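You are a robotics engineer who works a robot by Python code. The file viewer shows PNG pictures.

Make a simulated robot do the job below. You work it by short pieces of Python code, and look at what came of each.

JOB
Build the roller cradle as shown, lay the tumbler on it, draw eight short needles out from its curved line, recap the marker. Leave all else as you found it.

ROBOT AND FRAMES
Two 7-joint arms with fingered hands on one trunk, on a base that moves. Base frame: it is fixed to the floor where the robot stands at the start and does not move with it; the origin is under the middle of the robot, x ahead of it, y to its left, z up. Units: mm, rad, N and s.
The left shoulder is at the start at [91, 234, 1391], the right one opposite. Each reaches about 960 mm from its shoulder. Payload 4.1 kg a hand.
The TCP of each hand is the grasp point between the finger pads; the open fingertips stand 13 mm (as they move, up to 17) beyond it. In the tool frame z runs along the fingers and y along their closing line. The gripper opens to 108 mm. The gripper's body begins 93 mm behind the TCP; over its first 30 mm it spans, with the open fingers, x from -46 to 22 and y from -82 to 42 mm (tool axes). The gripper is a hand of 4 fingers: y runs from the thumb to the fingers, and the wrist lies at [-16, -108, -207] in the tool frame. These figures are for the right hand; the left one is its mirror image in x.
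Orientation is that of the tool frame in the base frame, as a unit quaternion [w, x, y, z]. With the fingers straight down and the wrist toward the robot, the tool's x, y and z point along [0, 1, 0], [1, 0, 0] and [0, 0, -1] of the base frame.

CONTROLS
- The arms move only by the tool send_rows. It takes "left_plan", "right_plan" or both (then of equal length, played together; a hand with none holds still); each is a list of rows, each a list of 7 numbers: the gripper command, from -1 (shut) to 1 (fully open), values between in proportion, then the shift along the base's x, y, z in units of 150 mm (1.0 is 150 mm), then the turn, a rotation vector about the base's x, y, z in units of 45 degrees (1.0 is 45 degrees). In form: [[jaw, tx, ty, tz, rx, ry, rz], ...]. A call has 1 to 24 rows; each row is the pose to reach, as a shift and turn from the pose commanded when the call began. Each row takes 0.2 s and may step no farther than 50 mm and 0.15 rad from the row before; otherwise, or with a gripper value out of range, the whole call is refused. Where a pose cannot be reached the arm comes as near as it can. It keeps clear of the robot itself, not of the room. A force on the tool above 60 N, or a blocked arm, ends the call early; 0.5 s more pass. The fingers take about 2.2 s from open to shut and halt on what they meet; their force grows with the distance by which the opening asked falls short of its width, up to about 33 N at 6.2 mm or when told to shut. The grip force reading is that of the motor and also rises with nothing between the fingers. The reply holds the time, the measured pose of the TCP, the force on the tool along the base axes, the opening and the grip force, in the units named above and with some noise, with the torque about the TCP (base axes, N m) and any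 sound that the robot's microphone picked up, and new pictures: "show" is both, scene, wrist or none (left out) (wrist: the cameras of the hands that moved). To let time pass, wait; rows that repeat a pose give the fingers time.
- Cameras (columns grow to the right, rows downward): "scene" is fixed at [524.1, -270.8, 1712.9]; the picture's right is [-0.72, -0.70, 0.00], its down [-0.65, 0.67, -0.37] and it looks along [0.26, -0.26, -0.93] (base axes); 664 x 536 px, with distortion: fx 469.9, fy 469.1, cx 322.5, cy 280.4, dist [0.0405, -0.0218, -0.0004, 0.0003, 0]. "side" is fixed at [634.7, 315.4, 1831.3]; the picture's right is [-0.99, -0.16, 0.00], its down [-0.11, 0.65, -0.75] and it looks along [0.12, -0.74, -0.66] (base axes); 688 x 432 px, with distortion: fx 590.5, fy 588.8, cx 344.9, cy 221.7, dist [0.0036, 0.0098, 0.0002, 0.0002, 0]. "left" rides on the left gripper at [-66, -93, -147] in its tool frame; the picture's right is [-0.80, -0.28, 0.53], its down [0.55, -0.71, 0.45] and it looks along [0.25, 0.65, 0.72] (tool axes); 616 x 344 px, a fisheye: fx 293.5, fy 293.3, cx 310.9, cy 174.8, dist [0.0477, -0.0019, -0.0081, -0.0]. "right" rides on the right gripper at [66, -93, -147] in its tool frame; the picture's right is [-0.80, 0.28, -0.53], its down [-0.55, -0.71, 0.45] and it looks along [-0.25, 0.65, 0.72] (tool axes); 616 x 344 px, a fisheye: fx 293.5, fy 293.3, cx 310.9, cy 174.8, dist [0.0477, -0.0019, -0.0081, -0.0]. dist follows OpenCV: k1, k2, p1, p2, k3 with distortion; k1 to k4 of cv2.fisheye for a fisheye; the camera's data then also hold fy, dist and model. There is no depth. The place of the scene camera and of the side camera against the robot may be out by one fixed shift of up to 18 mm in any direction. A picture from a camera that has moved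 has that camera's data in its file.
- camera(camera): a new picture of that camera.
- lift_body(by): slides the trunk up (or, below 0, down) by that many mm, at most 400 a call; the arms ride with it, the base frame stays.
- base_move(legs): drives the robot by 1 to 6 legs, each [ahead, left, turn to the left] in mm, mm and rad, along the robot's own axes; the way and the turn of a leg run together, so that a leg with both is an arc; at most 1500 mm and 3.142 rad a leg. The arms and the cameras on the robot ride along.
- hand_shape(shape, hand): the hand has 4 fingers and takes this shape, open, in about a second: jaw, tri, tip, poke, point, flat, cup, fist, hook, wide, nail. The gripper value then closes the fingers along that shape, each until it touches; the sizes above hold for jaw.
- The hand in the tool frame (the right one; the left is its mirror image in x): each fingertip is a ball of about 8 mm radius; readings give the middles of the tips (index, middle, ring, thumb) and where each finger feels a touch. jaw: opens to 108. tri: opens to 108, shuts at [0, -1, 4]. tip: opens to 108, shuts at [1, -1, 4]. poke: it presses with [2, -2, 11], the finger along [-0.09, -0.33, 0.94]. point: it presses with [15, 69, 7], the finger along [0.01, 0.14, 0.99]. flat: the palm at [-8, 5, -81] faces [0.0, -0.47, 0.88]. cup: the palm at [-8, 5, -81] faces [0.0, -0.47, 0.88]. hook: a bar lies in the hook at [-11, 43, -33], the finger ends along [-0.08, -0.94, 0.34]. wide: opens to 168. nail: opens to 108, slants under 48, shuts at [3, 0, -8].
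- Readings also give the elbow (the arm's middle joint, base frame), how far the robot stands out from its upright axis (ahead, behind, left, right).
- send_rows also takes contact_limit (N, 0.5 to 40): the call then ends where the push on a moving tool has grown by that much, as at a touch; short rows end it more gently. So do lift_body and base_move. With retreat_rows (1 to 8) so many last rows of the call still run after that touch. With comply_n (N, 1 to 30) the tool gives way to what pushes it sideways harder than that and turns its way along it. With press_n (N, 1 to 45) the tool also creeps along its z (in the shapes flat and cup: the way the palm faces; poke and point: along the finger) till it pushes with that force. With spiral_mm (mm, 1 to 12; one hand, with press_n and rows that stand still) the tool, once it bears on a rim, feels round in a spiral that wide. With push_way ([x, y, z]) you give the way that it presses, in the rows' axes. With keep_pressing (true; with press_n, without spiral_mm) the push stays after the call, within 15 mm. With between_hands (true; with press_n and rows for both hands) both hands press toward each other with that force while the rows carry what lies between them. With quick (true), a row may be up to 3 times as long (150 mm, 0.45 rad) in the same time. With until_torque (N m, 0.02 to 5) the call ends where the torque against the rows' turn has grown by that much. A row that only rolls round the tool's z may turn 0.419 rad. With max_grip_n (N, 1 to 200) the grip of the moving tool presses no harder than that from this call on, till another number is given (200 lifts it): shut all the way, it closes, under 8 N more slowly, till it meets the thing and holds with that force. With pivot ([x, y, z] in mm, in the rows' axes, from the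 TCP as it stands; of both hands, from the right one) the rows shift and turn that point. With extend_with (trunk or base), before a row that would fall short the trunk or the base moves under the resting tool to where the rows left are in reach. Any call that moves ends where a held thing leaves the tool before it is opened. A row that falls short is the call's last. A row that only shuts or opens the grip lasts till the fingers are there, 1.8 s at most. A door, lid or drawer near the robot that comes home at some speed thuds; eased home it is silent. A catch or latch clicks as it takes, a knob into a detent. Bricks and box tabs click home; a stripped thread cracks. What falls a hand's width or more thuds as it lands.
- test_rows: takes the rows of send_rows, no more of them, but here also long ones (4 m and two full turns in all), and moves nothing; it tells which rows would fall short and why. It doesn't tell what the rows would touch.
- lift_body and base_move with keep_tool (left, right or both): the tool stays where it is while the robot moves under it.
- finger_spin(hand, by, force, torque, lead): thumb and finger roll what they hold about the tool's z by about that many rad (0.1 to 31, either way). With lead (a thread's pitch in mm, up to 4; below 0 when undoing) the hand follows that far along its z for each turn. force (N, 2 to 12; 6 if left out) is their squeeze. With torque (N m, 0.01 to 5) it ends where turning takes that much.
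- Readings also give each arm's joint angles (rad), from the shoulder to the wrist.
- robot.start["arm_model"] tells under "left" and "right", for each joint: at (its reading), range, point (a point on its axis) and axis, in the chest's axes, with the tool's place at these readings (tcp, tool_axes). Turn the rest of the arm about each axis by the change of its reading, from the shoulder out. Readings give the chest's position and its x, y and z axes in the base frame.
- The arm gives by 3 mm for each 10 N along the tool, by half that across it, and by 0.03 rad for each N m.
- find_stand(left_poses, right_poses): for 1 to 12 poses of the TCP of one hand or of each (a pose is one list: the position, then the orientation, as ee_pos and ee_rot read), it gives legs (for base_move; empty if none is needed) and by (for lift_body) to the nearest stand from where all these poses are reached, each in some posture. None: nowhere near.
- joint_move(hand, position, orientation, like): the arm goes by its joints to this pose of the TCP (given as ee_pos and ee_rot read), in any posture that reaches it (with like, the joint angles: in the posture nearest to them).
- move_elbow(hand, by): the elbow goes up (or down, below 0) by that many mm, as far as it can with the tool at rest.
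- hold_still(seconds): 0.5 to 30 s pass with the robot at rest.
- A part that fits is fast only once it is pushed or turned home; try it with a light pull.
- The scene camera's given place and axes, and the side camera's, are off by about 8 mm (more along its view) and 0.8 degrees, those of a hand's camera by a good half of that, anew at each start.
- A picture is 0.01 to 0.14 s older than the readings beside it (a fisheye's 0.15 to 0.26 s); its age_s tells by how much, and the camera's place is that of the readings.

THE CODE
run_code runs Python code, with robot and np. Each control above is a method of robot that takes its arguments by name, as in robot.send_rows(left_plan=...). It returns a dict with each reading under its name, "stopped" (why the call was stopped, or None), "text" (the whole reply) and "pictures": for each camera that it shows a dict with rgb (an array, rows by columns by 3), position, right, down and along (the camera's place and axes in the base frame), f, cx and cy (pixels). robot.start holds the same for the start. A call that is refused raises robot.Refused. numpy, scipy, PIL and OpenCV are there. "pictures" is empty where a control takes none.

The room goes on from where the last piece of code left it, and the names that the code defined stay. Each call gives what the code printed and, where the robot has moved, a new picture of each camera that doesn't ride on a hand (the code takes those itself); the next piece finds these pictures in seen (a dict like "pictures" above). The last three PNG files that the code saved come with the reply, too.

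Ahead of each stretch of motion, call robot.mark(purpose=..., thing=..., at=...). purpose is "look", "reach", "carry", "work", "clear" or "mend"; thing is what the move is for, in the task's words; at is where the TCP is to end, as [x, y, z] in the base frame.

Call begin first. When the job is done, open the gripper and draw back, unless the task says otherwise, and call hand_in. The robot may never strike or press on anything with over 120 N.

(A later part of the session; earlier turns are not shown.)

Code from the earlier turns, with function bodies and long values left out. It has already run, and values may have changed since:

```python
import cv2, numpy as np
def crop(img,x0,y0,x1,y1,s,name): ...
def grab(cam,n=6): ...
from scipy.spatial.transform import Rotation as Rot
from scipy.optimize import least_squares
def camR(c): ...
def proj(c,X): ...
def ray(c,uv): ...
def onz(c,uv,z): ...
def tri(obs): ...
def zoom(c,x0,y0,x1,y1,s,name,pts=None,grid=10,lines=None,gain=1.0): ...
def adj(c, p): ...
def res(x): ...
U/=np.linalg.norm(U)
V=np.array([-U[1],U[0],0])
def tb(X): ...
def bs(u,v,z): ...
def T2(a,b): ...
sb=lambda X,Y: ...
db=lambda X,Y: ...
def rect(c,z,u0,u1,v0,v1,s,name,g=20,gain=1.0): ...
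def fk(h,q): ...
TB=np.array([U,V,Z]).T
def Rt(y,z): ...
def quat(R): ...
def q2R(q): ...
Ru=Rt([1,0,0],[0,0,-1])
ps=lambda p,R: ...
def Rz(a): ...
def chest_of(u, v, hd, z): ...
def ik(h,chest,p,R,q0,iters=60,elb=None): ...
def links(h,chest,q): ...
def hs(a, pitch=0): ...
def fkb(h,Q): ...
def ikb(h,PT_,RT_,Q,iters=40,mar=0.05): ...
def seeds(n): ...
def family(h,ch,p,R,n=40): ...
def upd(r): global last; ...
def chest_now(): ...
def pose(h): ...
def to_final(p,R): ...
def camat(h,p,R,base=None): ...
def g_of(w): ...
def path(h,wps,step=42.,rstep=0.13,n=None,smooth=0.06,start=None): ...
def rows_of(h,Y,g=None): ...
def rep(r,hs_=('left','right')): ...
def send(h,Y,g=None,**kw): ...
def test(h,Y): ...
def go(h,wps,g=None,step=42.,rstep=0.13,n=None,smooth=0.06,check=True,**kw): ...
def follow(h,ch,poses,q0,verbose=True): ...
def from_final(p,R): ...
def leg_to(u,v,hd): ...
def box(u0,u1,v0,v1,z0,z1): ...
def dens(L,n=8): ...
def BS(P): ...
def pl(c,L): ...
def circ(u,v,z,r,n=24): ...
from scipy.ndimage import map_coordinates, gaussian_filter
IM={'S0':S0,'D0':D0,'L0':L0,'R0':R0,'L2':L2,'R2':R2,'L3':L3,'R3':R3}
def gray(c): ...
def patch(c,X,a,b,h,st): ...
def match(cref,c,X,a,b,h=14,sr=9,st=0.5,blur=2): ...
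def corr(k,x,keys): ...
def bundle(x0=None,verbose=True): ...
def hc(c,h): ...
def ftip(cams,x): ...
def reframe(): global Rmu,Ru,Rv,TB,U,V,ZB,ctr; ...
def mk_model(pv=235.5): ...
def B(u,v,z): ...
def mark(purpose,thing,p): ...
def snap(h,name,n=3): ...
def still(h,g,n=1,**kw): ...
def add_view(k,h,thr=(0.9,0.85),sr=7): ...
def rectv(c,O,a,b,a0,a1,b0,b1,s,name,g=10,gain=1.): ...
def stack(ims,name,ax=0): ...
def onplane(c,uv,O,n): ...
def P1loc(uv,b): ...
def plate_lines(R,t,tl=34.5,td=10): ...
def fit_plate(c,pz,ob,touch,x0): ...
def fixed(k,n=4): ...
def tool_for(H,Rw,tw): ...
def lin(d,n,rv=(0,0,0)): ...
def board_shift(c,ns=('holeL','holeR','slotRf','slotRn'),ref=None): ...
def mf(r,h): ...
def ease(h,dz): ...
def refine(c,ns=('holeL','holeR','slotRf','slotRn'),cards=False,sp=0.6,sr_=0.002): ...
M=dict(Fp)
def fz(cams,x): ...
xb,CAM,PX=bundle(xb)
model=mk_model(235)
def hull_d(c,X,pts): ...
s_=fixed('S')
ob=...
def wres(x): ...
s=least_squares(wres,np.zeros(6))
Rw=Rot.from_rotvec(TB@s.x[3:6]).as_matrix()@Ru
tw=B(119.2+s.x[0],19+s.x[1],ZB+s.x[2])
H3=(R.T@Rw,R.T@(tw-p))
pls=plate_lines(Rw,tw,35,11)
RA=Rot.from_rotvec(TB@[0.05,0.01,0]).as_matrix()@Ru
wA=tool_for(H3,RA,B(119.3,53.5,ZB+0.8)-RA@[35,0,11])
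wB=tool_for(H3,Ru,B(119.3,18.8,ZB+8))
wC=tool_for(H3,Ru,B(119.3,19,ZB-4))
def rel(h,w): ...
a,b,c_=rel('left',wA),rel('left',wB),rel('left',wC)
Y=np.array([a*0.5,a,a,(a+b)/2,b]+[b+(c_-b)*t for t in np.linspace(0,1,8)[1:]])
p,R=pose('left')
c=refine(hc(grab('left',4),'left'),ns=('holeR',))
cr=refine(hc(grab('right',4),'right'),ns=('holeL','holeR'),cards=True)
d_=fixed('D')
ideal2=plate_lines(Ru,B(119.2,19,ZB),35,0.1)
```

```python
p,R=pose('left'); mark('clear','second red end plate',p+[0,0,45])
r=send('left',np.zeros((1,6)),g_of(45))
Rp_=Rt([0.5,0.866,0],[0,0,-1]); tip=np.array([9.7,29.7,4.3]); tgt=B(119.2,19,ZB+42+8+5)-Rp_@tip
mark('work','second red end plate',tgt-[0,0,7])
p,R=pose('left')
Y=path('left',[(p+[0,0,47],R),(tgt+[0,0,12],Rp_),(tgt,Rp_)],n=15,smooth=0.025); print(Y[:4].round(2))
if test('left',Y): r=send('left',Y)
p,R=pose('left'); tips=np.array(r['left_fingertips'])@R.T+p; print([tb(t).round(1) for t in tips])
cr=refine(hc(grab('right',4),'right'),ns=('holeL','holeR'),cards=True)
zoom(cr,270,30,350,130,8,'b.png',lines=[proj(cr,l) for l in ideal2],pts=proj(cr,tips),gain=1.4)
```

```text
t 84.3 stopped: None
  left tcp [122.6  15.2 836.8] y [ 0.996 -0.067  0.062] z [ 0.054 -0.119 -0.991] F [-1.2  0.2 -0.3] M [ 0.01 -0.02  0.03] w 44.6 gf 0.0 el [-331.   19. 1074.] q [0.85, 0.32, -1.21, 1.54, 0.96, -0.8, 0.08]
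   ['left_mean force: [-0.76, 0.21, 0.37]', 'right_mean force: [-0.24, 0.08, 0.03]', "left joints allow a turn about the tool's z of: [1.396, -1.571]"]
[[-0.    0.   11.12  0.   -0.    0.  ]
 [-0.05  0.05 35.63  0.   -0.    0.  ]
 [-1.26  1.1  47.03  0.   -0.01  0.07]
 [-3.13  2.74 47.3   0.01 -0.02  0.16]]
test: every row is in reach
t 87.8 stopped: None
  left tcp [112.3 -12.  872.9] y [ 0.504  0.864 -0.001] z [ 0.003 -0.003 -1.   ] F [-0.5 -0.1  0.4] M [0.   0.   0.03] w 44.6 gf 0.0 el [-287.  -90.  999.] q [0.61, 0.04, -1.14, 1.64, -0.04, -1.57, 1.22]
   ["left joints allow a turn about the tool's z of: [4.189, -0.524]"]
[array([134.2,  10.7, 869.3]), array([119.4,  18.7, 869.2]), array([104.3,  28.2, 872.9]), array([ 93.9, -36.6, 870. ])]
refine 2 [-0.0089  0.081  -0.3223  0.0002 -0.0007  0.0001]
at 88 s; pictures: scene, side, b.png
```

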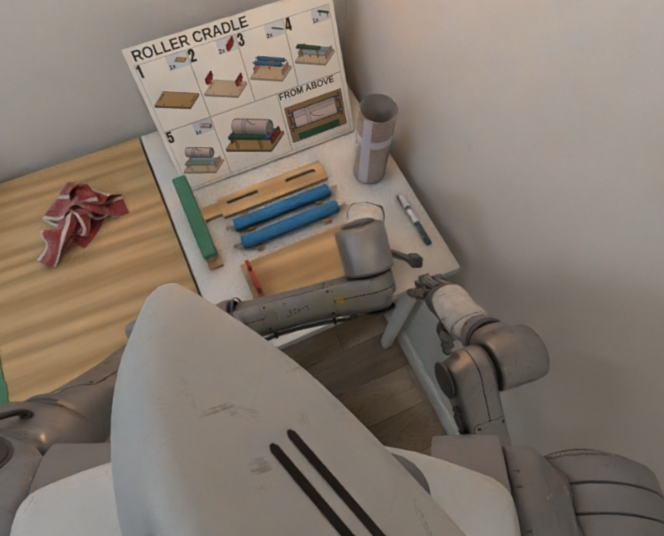

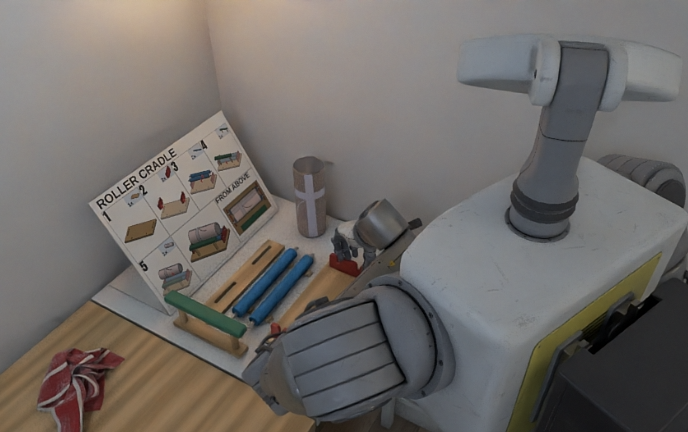

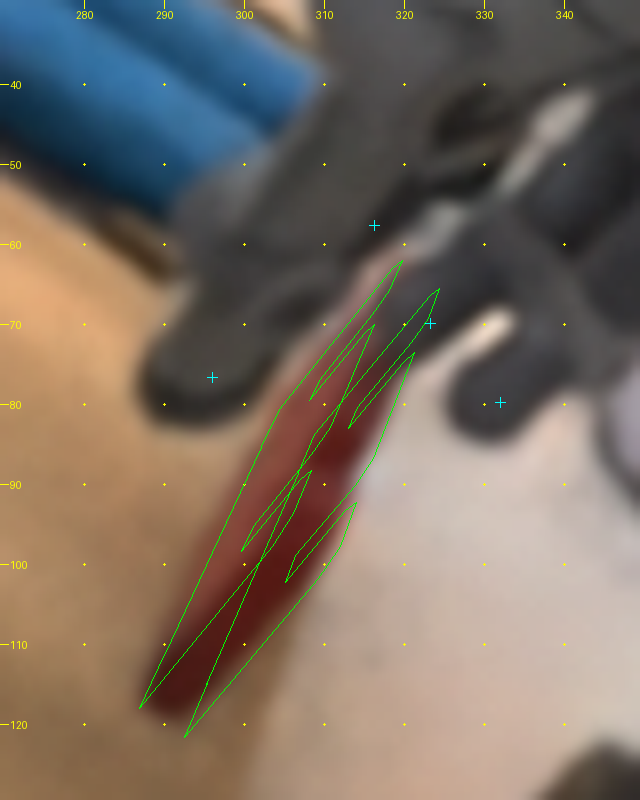

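```python
r=send('left',lin((0,0,-13),10),contact_limit=12)
print(r['left_fingertips'])
```

```text
t 90.4 stopped: stopped in row 10 (left hand): the force on the tool changed by as much as was asked; the commanded pose now lies on the row's line, as far along as the tool got
  left tcp [115.  -10.8 869.8] y [0.508 0.861 0.015] z [ 0.008  0.012 -1.   ] F [ 0.5 -0.8  3.9] M [ 0.13  0.03 -0.01] w 43.9 gf 0.1 el [-288.  -90.  999.] q [0.61, 0.03, -1.15, 1.63, -0.05, -1.56, 1.22]
   ['left_touch: [-, [12.8, 27.4, 13.7], -, -]', "left joints allow a turn about the tool's z of: [4.189, -0.524]", 'heard: snap', "stopped in row 10 (left hand): the force on the tool changed by as much as was asked; the commanded pose now lies on the row's line, as far along as the tool got"]
[[-7.4, 30.6, 3.6], [9.9, 28.7, 4.9], [27.2, 30.7, -0.1], [3.5, -30.5, 2.9]]
at 90 s; pictures: scene, side
```

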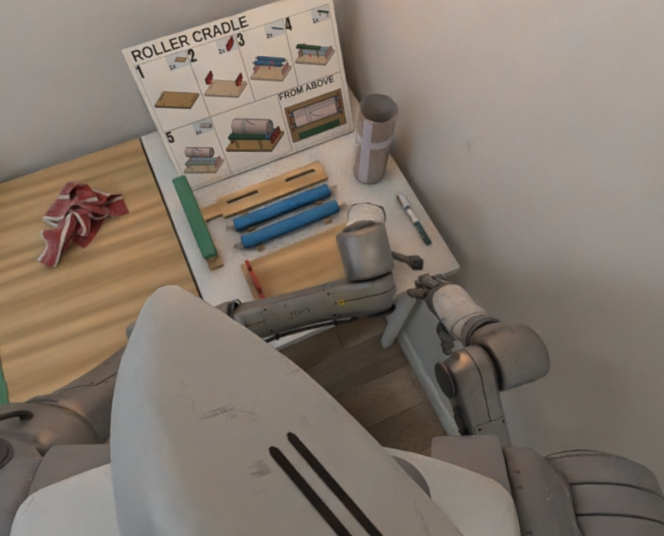

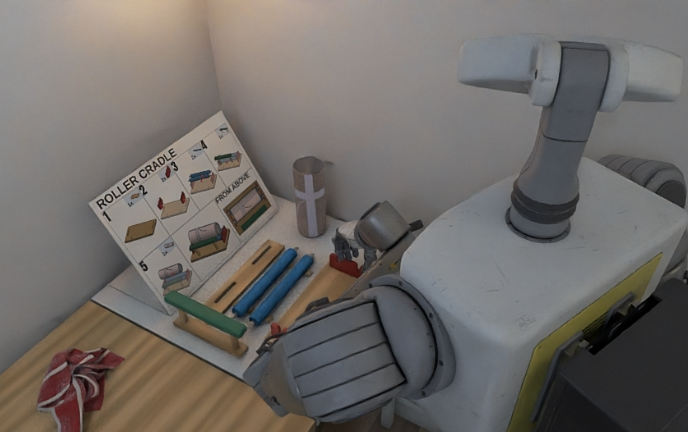

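```python
def blue(c):
    im=c['rgb'].astype(np.float32); return (im[...,2]-im[...,0])/(im[...,2]+im[...,0]+10)
def cyl_edges(c,F,A,Bp,rad,ts,thr=0.14,w=6):
    out=[]; ax=(Bp-A)/np.linalg.norm(Bp-A); H,W=F.shape
    for t in ts:
        X=A+(Bp-A)*t; d=X-c['position']; n=np.cross(ax,d); n/=np.linalg.norm(n)
        for sg in(-1,1):
            ss=np.arange(rad-w,rad+w,0.2); p=proj(c,X+sg*ss[:,None]*n)
            if p.min()<1 or p[:,0].max()>W-2 or p[:,1].max()>H-2: continue
            f=map_coordinates(F,[p[:,1],p[:,0]],order=1)
            if f[0]<0.22 or f[-1]>0.08: continue
            th=(f[:8].mean()+f[-8:].mean())/2; i=np.argmax(f<th); out.append(p[i])
    return out
def raydist(c,uv,A,ax):
    d=ray(c,uv); n=np.cross(d,ax); return abs((c['position']-A)@n)/np.linalg.norm(n)
c12=refine(hc(IM['L12'],'left'),ns=(),cards=True)
for v0 in(124.5,171):
    A,Bp=B(-100,v0,819),B(100,v0,819); E=[]
    for c in (CAM['S0'],CAM['D0'],CAM['L2'],CAM['L3'],CAM['L4'],CAM['L10'],CAM['L11'],c12):
        e=cyl_edges(c,blue(c),A,Bp,14,np.linspace(0,1,15)); E+=[(c,x) for x in e]
    def f(x):
        A=B(-100,x[0],x[1]); ax=B(100,x[2],x[3])-A; return [raydist(c,uv,A,ax)-x[4] for c,uv in E]
    s=least_squares(f,[v0,819,v0,819,14],loss='soft_l1',f_scale=0.5); print(len(E),s.x.round(2),np.std(s.fun).round(2))
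ims=[rectv(CAM[k],B(0,0,819),U,V,-145,145,100,195,4,None,gain=1.3) for k in('S0','L2','L11')]
stack(ims,'a.png')
```

```text
refine 21 [ 0.0461  0.152   0.658  -0.001   0.0006 -0.0011]
140 [124.98 817.55 125.16 817.46  13.94] 0.44
179 [171.29 817.52 171.64 817.42  13.87] 0.46
at 90 s; pictures: a.png
```

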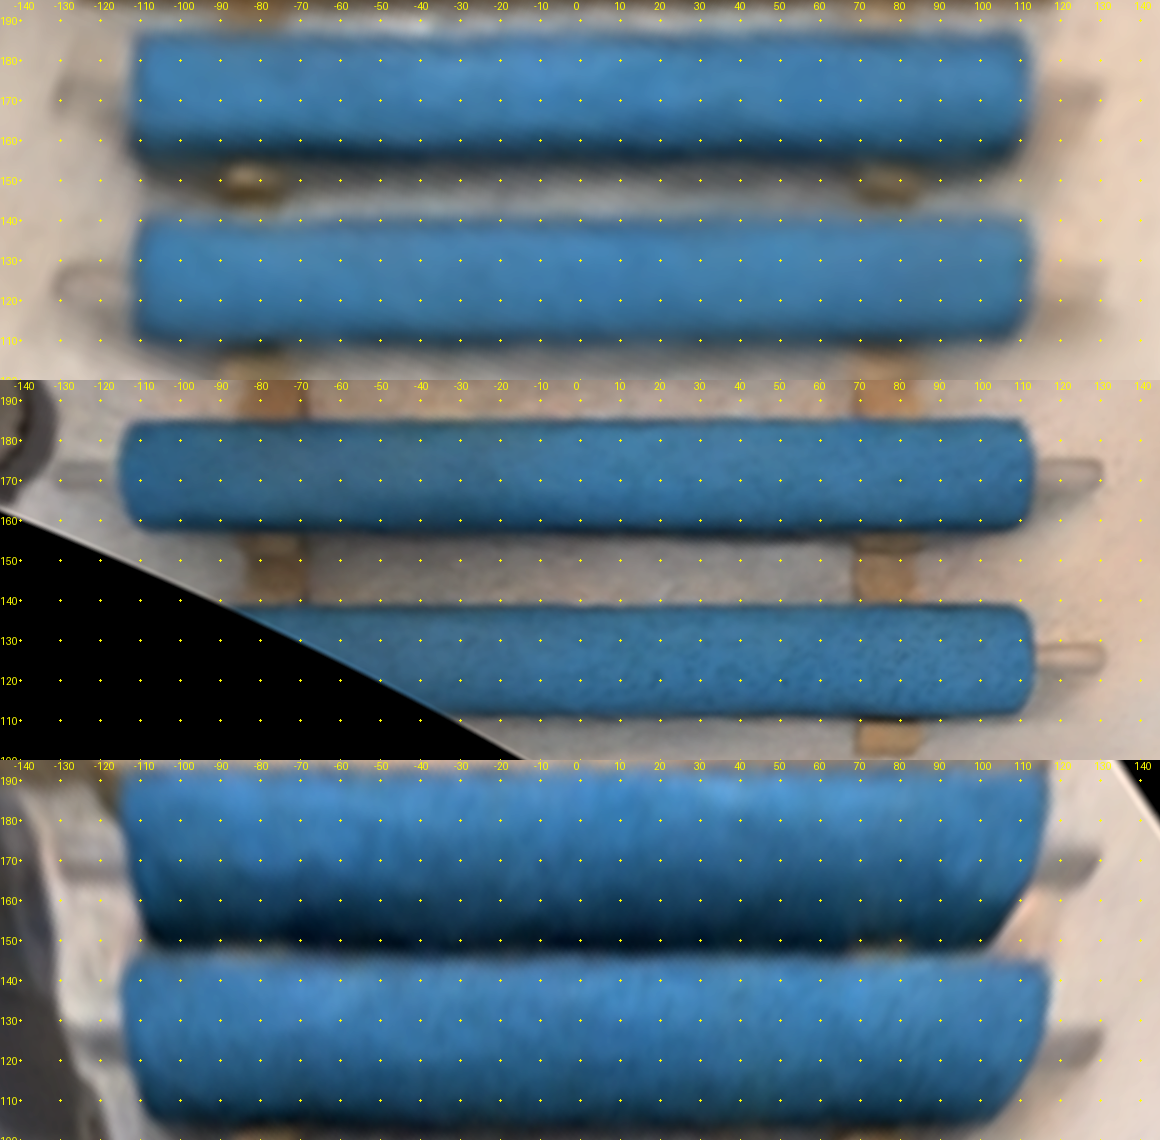

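```python
Hr=(Rot.from_rotvec([0,0,-0.045]).as_matrix(),np.array([6.0,-1.0,5.0]))
tl=np.radians(12); Rrol=Rt([0,np.cos(tl),np.sin(tl)],[0,np.sin(tl),-np.cos(tl)])
w=tool_for(Hr,Rrol,B(-0.5,125.1,817.5+1.0)); print(tb(w[0]))
mark('reach','first blue roller',w[0]); p,R=pose('left')
Y=path('left',[(p+[0,0,30],R),(B(30,110,885),w[1]),(w[0]+[0,0,24],w[1])],n=10,smooth=0.04,start=(p+[0,0,10],R)); Y[:,2]+=10
Y=np.vstack([[0,0,1.5,0,0,0],[0,0,4,0,0,0],[0,0,9,0,0,0],Y])
if test('left',Y): r=send('left',Y,[g_of(45)]*5+[g_of(34)]*8)
p,R=pose('left'); tips=np.array(r['left_fingertips'])@R.T+p; print([tb(t).round(1) for t in tips])
c=snap('left','L14'); c=refine(c,ns=(),cards=True)
def cyl_lines(c,A,Bp,rad):
    ax=(Bp-A)/np.linalg.norm(Bp-A); n=np.cross(ax,A-c['position']); n/=np.linalg.norm(n); m=np.cross(ax,n)
    L=[proj(c,[A+(Bp-A)*t+sg*rad*n for t in np.linspace(0,1,12)]) for sg in(-1,1)]
    return L+[proj(c,[X+rad*(n*np.cos(a)+m*np.sin(a)) for a in np.linspace(0,6.29,25)]) for X in(A,Bp)]
zoom(c,200,60,616,344,3,'a.png',lines=cyl_lines(c,B(-110.5,125.1,817.5),B(109.5,125.1,817.5),14)+cyl_lines(c,B(-110.5,171.4,817.5),B(109.5,171.4,817.5),14),gain=1.3,grid=20)
```

```text
[  5.53891084 124.77358821 823.54232201]
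test: every row is in reach
t 93.4 stopped: None
  left tcp [  2.6 123.5 846.4] y [0.041 0.98  0.197] z [ 0.002  0.197 -0.98 ] F [ 0.1  0.5 -0.5] M [-0.01  0.04 -0.03] w 33.7 gf 0.1 el [-350.  -80.  985.] q [0.52, 0.18, -1.04, 1.56, -0.31, -1.59, 1.5]
   ["left joints allow a turn about the tool's z of: [5.061, -0.873]"]
[array([ 11.7, 147.5, 847. ]), array([ -6.2, 149.2, 847.3]), array([-23.9, 148.8, 850.9]), array([ -0.7, 100. , 838.6])]
refine 25 [ 1.1472 -0.4129 -0.4522  0.0024  0.0013 -0.0014]
at 93 s; pictures: scene, side, a.png
```

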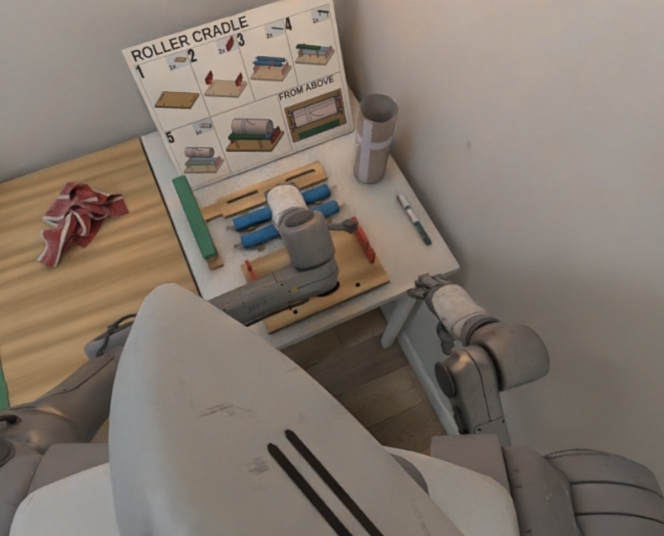

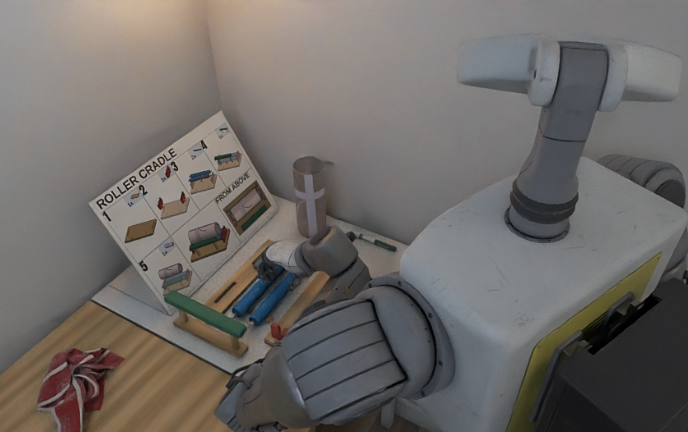

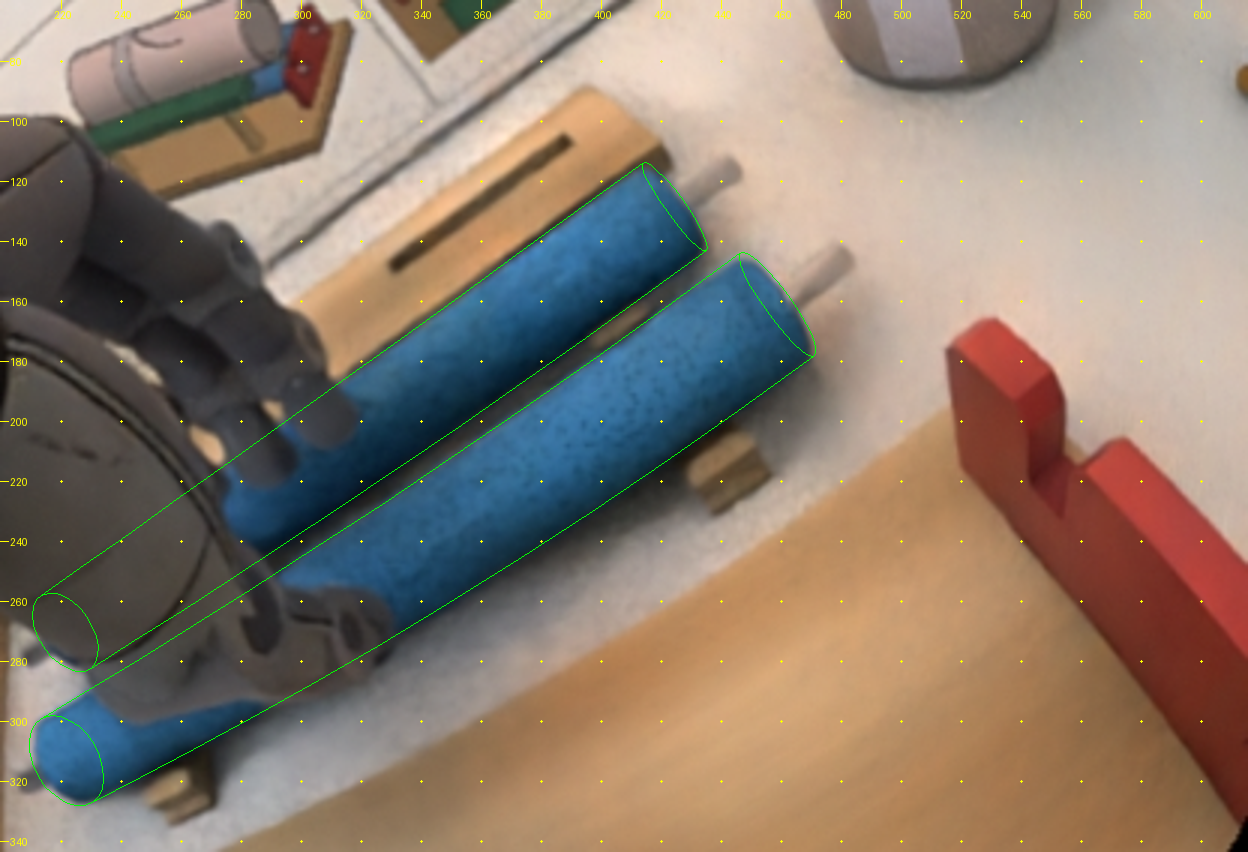

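```python
p,R=pose('left'); d=np.array([4.5,124.0,822.3])-tb(p)
Y=lin(d,5); Y[:,:2]=Y[-1,:2]
r=send('left',Y,contact_limit=5)
if not r['stopped']:
    r=send('left',np.zeros((4,6)),-1.0,max_grip_n=20); print(r['left_fingertips'])
c=refine(hc(grab('left',3),'left'),ns=(),cards=True)
zoom(c,200,60,616,344,3,'a.png',lines=cyl_lines(c,B(-110.5,125.1,817.5),B(109.5,125.1,817.5),14)+cyl_lines(c,B(-110.5,171.4,817.5),B(109.5,171.4,817.5),14),gain=1.3,grid=20)
```

```text
t 95.3 stopped: stopped in row 5 (left hand): the force on the tool changed by as much as was asked; the commanded pose now lies on the row's line, as far along as the tool got
  left tcp [  6.3 125.3 824.6] y [0.041 0.979 0.199] z [ 0.003  0.199 -0.98 ] F [-1.3  0.4  1.1] M [0.03 0.   0.05] w 34.7 gf 0.1 el [-348.  -85.  986.] q [0.52, 0.17, -1.06, 1.49, -0.31, -1.54, 1.54]
   ['left_touch: [-, [8.8, 34.9, 5.2], -, -]', "left joints allow a turn about the tool's z of: [1.92, -0.873]", "stopped in row 5 (left hand): the force on the tool changed by as much as was asked; the commanded pose now lies on the row's line, as far along as the tool got"]
refine 21 [ 0.4147 -0.0261  0.5477  0.0001  0.0021  0.001 ]
at 95 s; pictures: scene, side, a.png
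```

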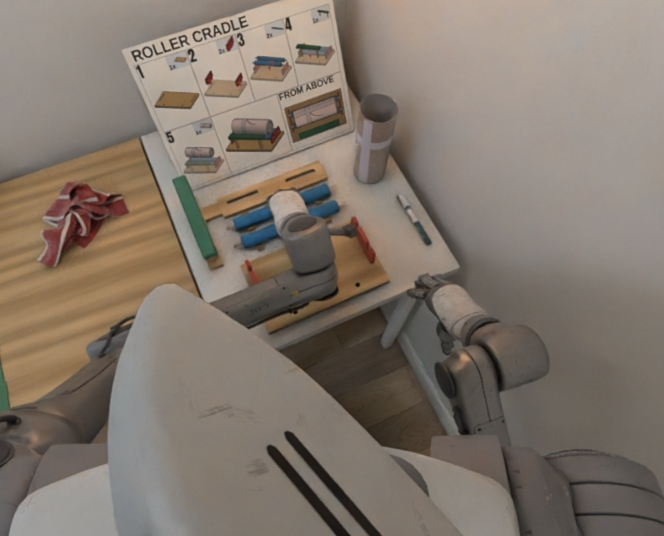

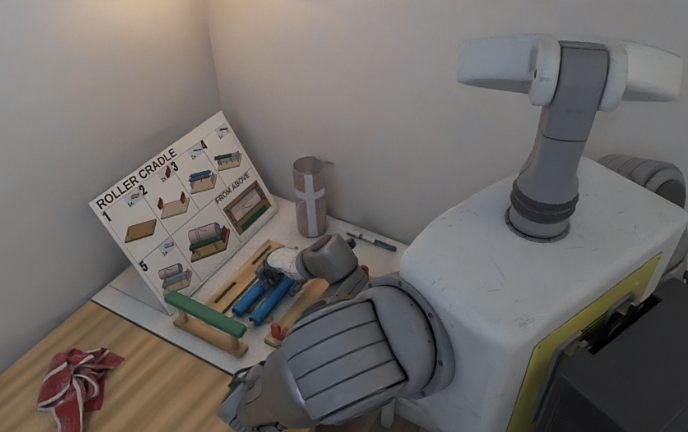

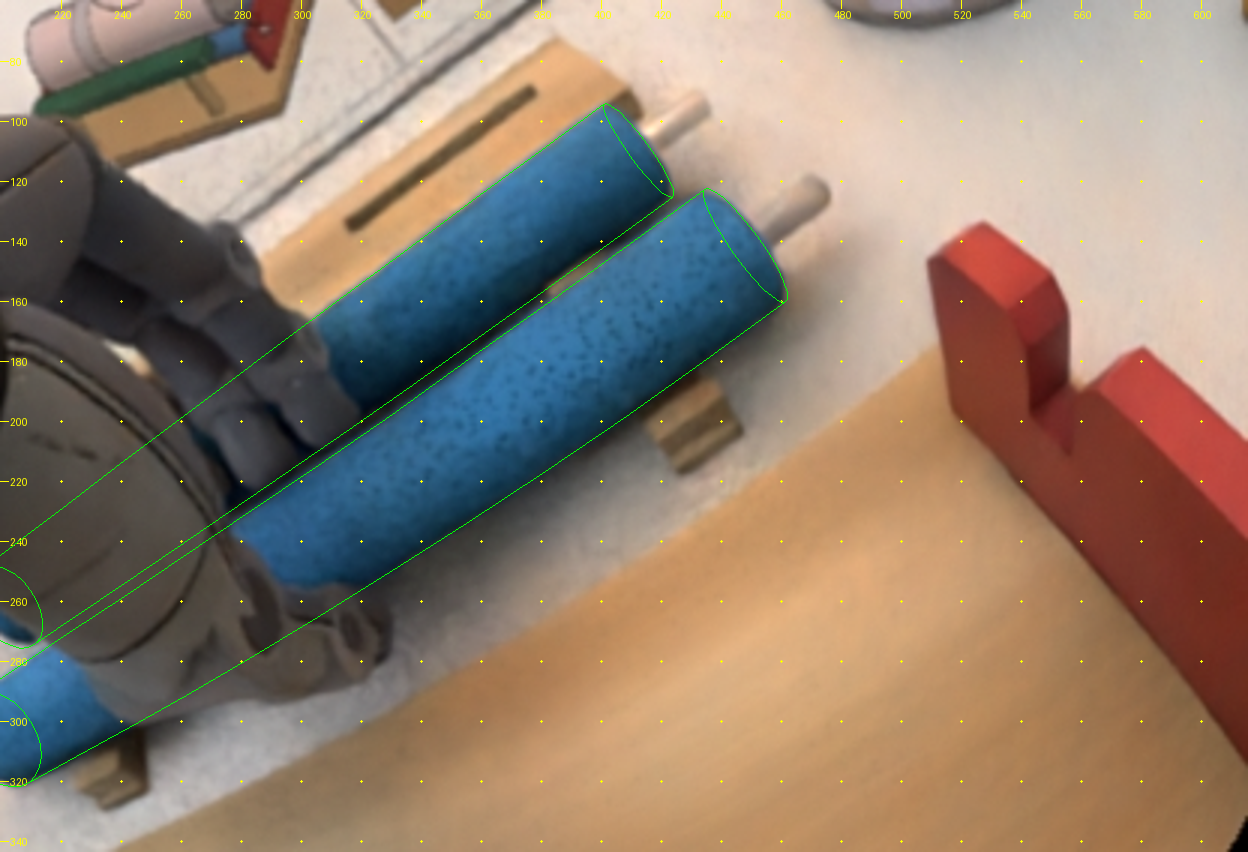

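```python
Y=np.array([np.r_[TB@d,0,0,0] for d in ([-.5,-1.5,-.3],[-1,-2,-1.2],[-1,-2,-2])])
r=send('left',Y,[g_of(33),g_of(31),g_of(29)])
r=send('left',np.zeros((4,6)),-1.0,max_grip_n=20); print(r['left_fingertips'])
c=refine(hc(grab('left',3),'left'),ns=(),cards=True)
zoom(c,180,60,616,344,3,'a.png',lines=cyl_lines(c,B(-110.5,125.1,817.5),B(109.5,125.1,817.5),14)+cyl_lines(c,B(-110.5,171.4,817.5),B(109.5,171.4,817.5),14),gain=1.3,grid=20)
```

```text
t 96.4 stopped: None
  left tcp [  4.2 122.4 822.4] y [0.041 0.979 0.198] z [ 0.005  0.197 -0.98 ] F [-0.5 -0.8  0.8] M [-0.   -0.02 -0.02] w 28.0 gf 6.4 el [-349.  -83.  986.] q [0.52, 0.17, -1.07, 1.5, -0.32, -1.54, 1.54]
   ['left_touch: [[-9.4, 16.2, 5.0], [9.3, 15.7, 5.0], [26.9, 13.5, 2.5], [0.7, -11.2, 4.1]]', "left joints allow a turn about the tool's z of: [1.92, -0.873]"]
t 98.0 stopped: None
  left tcp [  4.  122.8 822.8] y [0.041 0.979 0.198] z [ 0.005  0.197 -0.98 ] F [-0.1  0.1  3. ] M [-0.03 -0.02  0.06] w 24.9 gf 20.3 el [-349.  -83.  986.] q [0.52, 0.17, -1.07, 1.5, -0.32, -1.54, 1.54]
   ['left_mean force: [-0.07, 0.14, 2.29]', 'left_touch: [[-9.1, 15.1, 4.8], [7.9, 14.5, 5.1], [26.7, 12.6, 1.1], [0.7, -12.9, 3.6]]', 'right_mean force: [-0.01, -0.08, 0.06]', "left joints allow a turn about the tool's z of: [1.92, -0.873]"]
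[[-9.0, 19.6, 3.9], [9.4, 19.6, 3.6], [28.3, 18.8, 0.4], [0.2, -18.1, 2.7]]
refine 20 [ 0.261   0.319   0.507  -0.0014  0.0016 -0.0001]
at 98 s; pictures: scene, side, a.png
```

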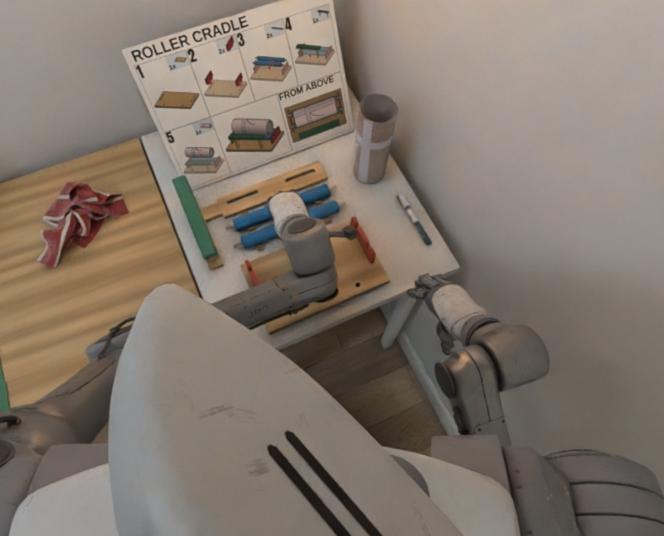

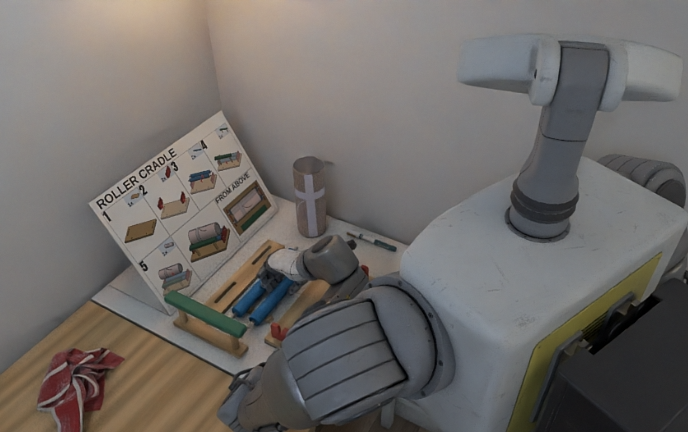

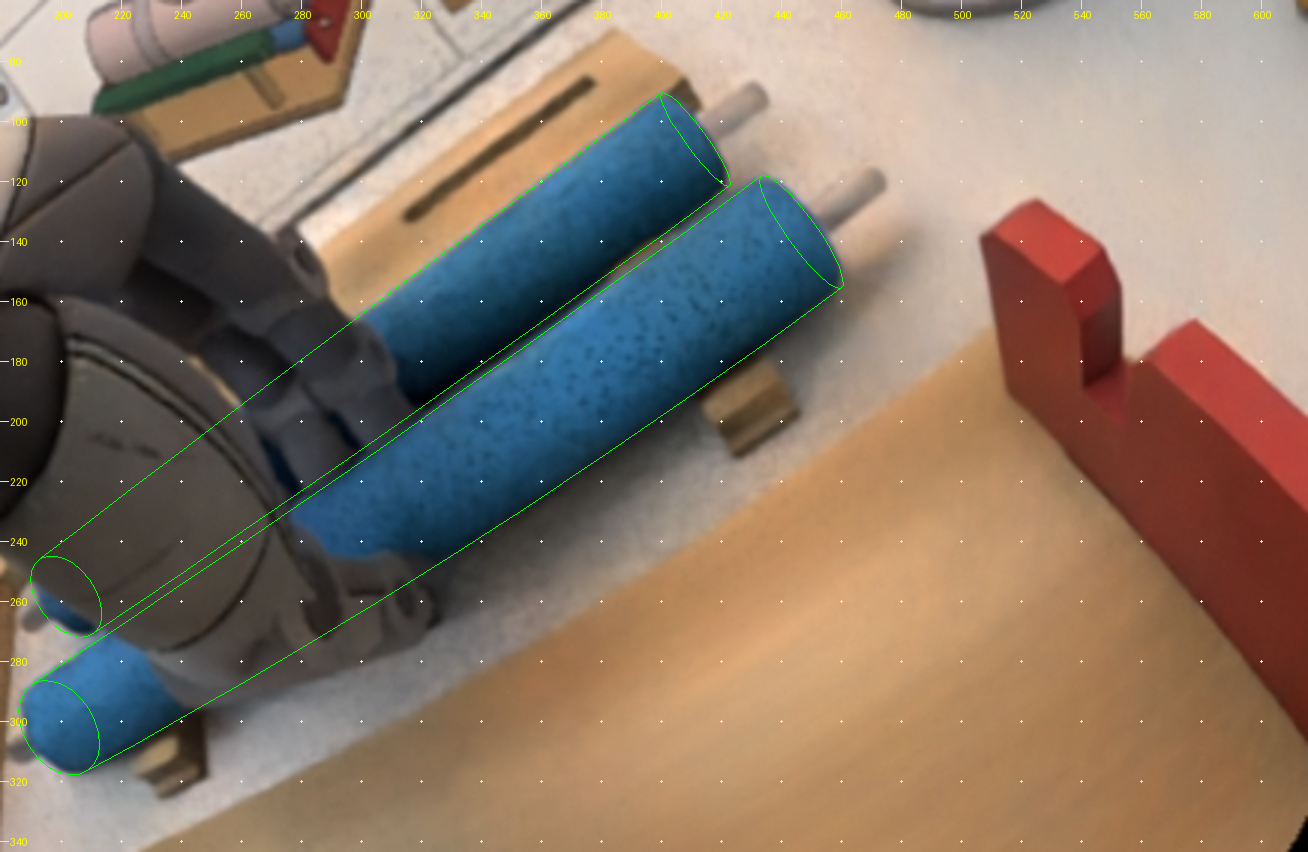

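```python
p,R=pose('left'); Hr=(R.T@Rrol,R.T@(B(-0.5,125.1,817.5)-p)); print(Hr[1])
w=tool_for(Hr,Rrol,B(0,45,872)); mark('carry','first blue roller',w[0]-[0,0,32])
Y=path('left',[(p+[0,0,55],R),(w[0]+TB@[0,25,8],R),w],n=11,smooth=0.06); Y=np.vstack([[0,0,2,0,0,0],Y]); print(Y[:,:3].round(0)@TB)
if test('left',Y): r=send('left',Y)
def meas_roller(guessA,guessB,tag=''):
    c=refine(hc(grab('left',3),'left'),ns=('holeR',),cards=True); cr=refine(hc(grab('right',3),'right'),ns=('holeL','holeR'),cards=True); s_=fixed('S',3); d_=fixed('D',3)
    return c,cr,s_,d_
p,R=pose('left'); ctrR=p+R@Hr[1]; axR=R@Hr[0][:,0]
cs=meas_roller(None,None)
c=cs[0]; zoom(c,130,60,616,344,3,'a.png',lines=cyl_lines(c,ctrR-110*axR,ctrR+110*axR,14)+[proj(c,l) for l in ideal2],gain=1.3,grid=20)
c=cs[1]; zoom(c,100,0,350,140,5,'b.png',lines=cyl_lines(c,ctrR-110*axR,ctrR+110*axR,14),gain=1.3,grid=20)
c=cs[2]; zoom(c,225,195,405,325,6,'c.png',lines=cyl_lines(c,ctrR-110*axR,ctrR+110*axR,14),gain=1.3,grid=20)
```

```text
[4.58319597 1.01883561 5.62677231]
[[  0.           0.           2.        ]
 [  0.           0.           5.        ]
 [  0.           0.          17.        ]
 [  0.           0.          32.        ]
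 [  0.35564481  -0.93462119  46.        ]
 [  0.62027126  -7.25363795  55.        ]
 [  0.21490297 -20.24731628  58.        ]
 [  0.5208243  -35.110237    60.        ]
 [  0.82674563 -49.97315771  61.        ]
 [  0.77702215 -63.90145723  59.        ]
 [  0.59498544 -74.67024837  56.        ]
 [  0.50396709 -80.05464395  54.        ]]
test: every row is in reach
t 100.9 stopped: None
  left tcp [  5.7  42.2 876.1] y [0.041 0.979 0.199] z [ 0.003  0.199 -0.98 ] F [ 0.3  0.3 -0.5] M [ 0.01 -0.01  0.01] w 24.5 gf 20.1 el [-343. -116.  969.] q [0.46, 0.12, -1.12, 1.73, -0.4, -1.79, 1.49]
   ['left_touch: [[-8.8, 15.5, 5.2], [9.0, 15.1, 5.2], [27.5, 13.1, 1.0], [1.5, -13.0, 2.3]]', "left joints allow a turn about the tool's z of: [5.585, -0.524]"]
refine 31 [-0.0955 -0.1262 -0.3732  0.0013 -0.0001 -0.0026]
refine 7 [ 0.0935  0.219  -1.5729 -0.0007  0.0003  0.0021]
at 101 s; pictures: scene, side, a.png, b.png, c.png
```

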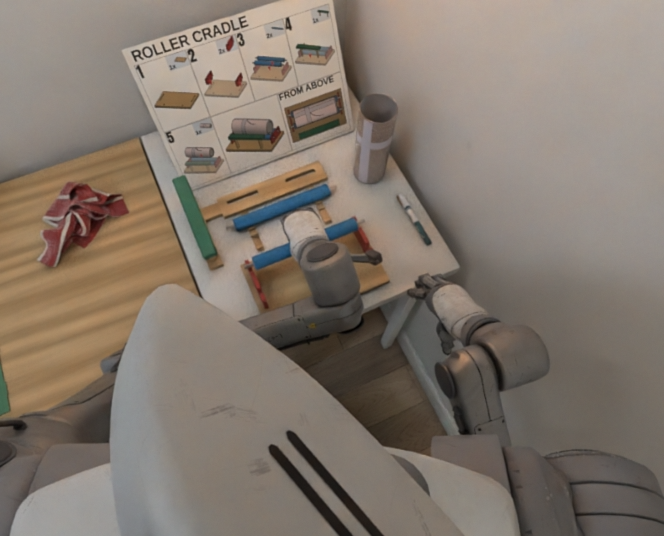

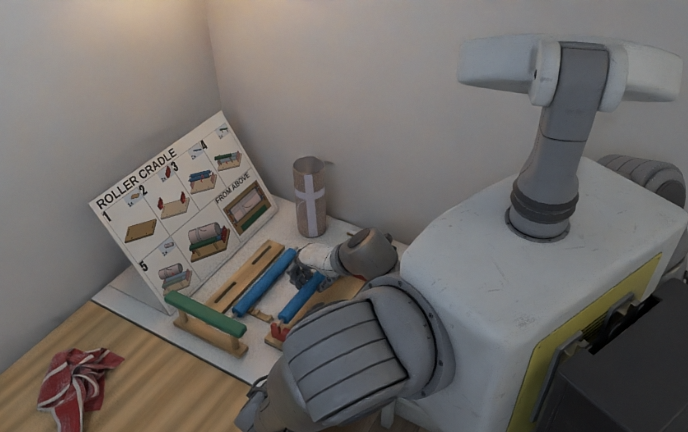

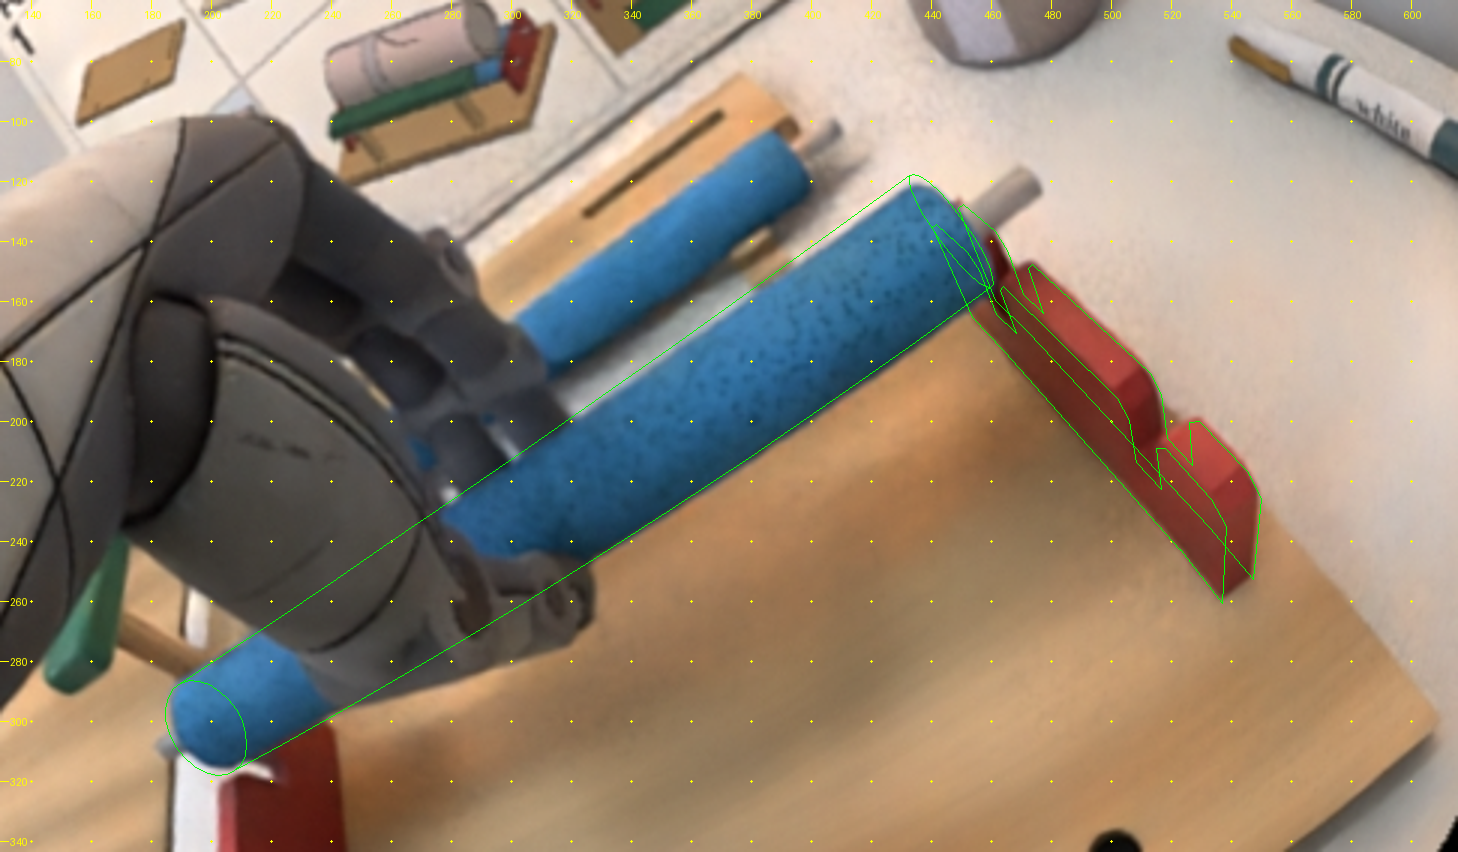

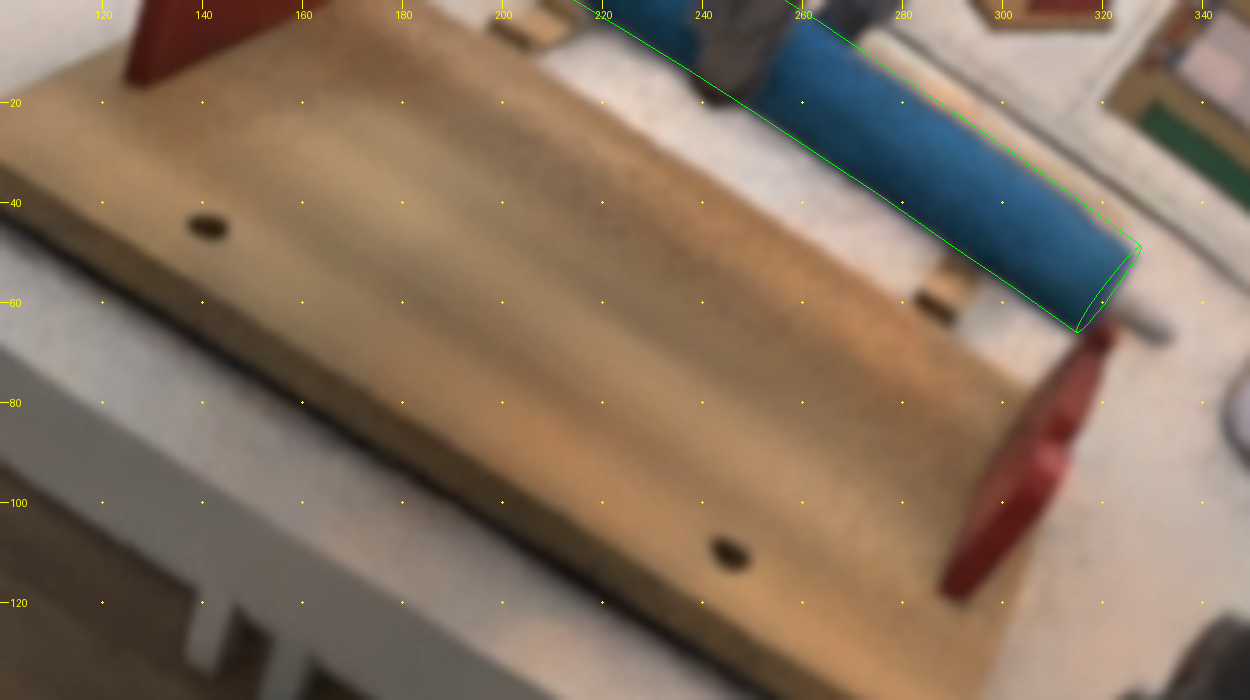

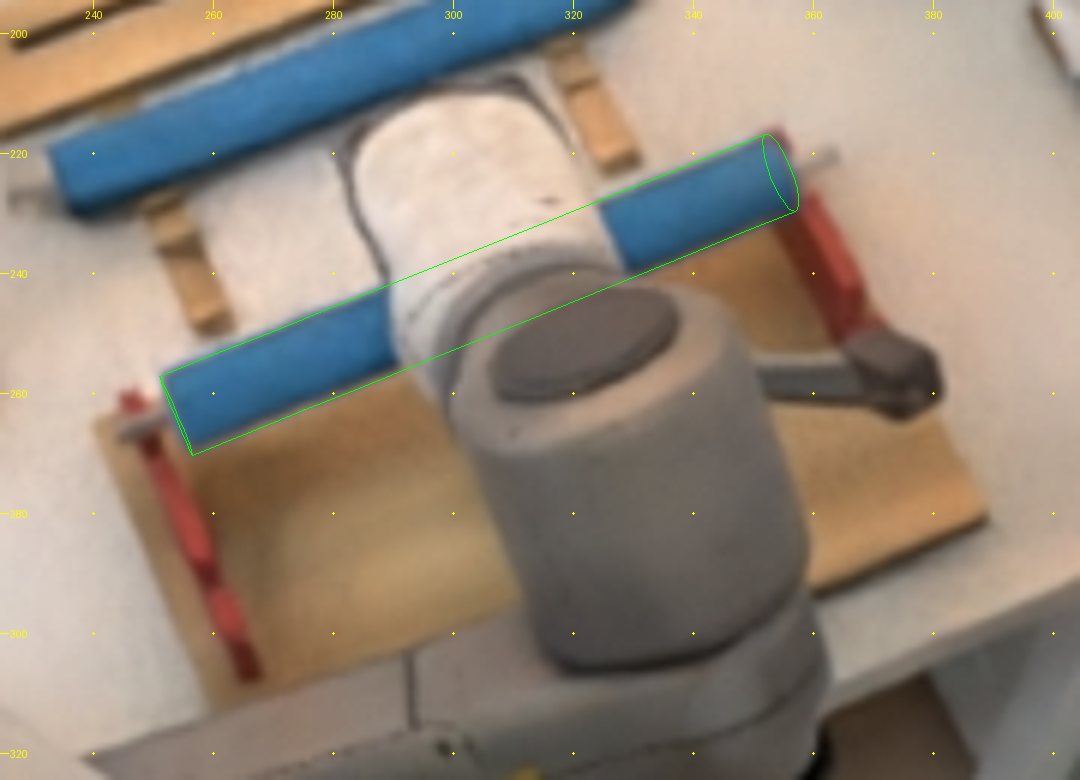

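```python
def fit_roller(cs,ctrR,axR):
    A,Bp=ctrR+100*axR,ctrR-100*axR; E=[]
    for c in cs:
        e=cyl_edges(c,blue(c),A,Bp,14,np.linspace(0,1,25),w=5); E+=[(c,x) for x in e]; print(len(e),end=' ')
    a,b=tb(A),tb(Bp)
    def f(x):
        A=B(a[0],x[0],x[1]); ax=B(b[0],x[2],x[3])-A; return [raydist(c,uv,A,ax)-13.9 for c,uv in E]
    s=least_squares(f,[a[1],a[2],b[1],b[2]],loss='cauchy',f_scale=0.5); print('u',a[0].round(1),b[0].round(1),s.x.round(2),np.median(np.abs(s.fun)).round(2))
    A,Bp=B(a[0],*s.x[:2]),B(b[0],*s.x[2:]); return (A+Bp)/2,(A-Bp)/np.linalg.norm(A-Bp)
def roller_H(ctrR,axR):
    p,R=pose('left'); z=Rrol[:,2]-axR*(axR@Rrol[:,2]); z/=np.linalg.norm(z); Rw=np.array([axR,np.cross(z,axR),z]).T
    return (R.T@Rw,R.T@(ctrR-p))
ctrR,axR=fit_roller(cs,ctrR,axR); Hr=roller_H(ctrR,axR)
def seat_roller(v):
    a=rel('left',tool_for(Hr,Rrol,B(0,v,866))); b=rel('left',tool_for(Hr,Rrol,B(0,v,836.5)))
    print(a.round(3))
    Y=np.array([a*0.6,a]+[a+(b-a)*t for t in (0.15,0.3,0.42,0.54,0.64,0.73,0.81,0.88,0.94,1)])
    r=send('left',Y,contact_limit=2.5); p,R=pose('left'); print('roller',tb(p+R@Hr[1]).round(1)); return r
r=seat_roller(45)
```

```text
32 24 31 29 u -98.8 101.2 [ 46.82 869.12  45.49 868.34] 0.53
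[-0.64   1.483 -2.712 -0.004  0.001  0.007]
t 103.0 stopped: stopped in row 8 (left hand): the force on the tool changed by as much as was asked; the commanded pose now lies on the row's line, as far along as the tool got
  left tcp [  3.7  40.  856.8] y [0.036 0.98  0.195] z [ 0.     0.196 -0.981] F [ 0.8  1.3 -0.8] M [-0.    0.04 -0.04] w 24.6 gf 19.4 el [-346. -115.  966.] q [0.44, 0.12, -1.13, 1.69, -0.41, -1.75, 1.51]
   ['left_touch: [[-7.4, 14.8, 4.8], [9.9, 15.6, 5.4], [26.9, 13.0, 1.2], [0.5, -12.6, 2.4]]', "left joints allow a turn about the tool's z of: [6.109, -0.524]", "stopped in row 8 (left hand): the force on the tool changed by as much as was asked; the commanded pose now lies on the row's line, as far along as the tool got"]
roller [ -0.8  43.9 849.4]
at 103 s; pictures: scene, side
```

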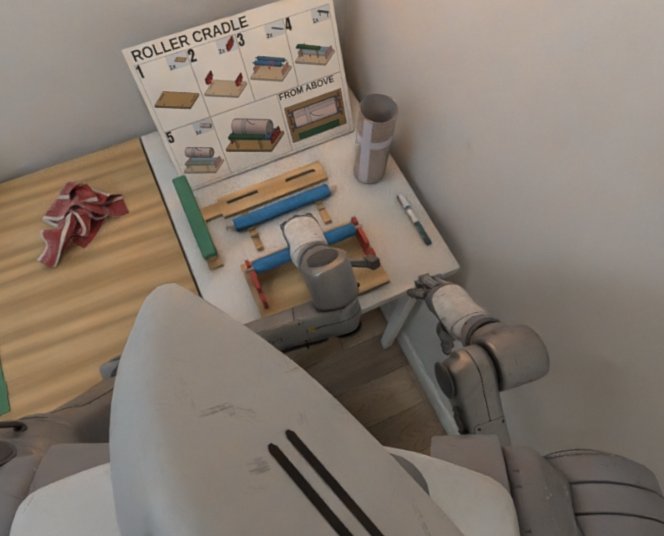

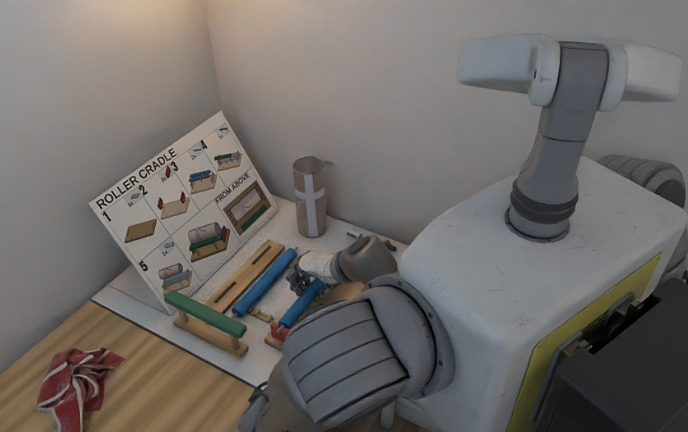

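```python
cs=meas_roller(None,None); p,R=pose('left')
ctrR,axR=fit_roller(cs,p+R@Hr[1],R@Hr[0][:,0])
idealL=plate_lines(Ru,B(-119.1,19,ZB),35,.1)
c=cs[0]; zoom(c,400,100,560,240,6,'a.png',lines=cyl_lines(c,ctrR-130*axR,ctrR+130*axR,3.5)+[proj(c,l) for l in ideal2],gain=1.3,grid=20)
zoom(c,150,260,260,344,8,'b.png',lines=cyl_lines(c,ctrR-130*axR,ctrR+130*axR,3.5)+[proj(c,l) for l in idealL],gain=1.3,grid=20)
```

```text
refine 28 [ 1.3979  0.1192 -0.2492  0.0009  0.0008  0.0011]
refine 7 [ 0.0163  0.3146 -1.3717 -0.0007  0.0005  0.0019]
33 18 30 27 u -100.8 99.2 [ 43.51 853.54  44.2  850.11] 0.29
at 103 s; pictures: a.png, b.png
```

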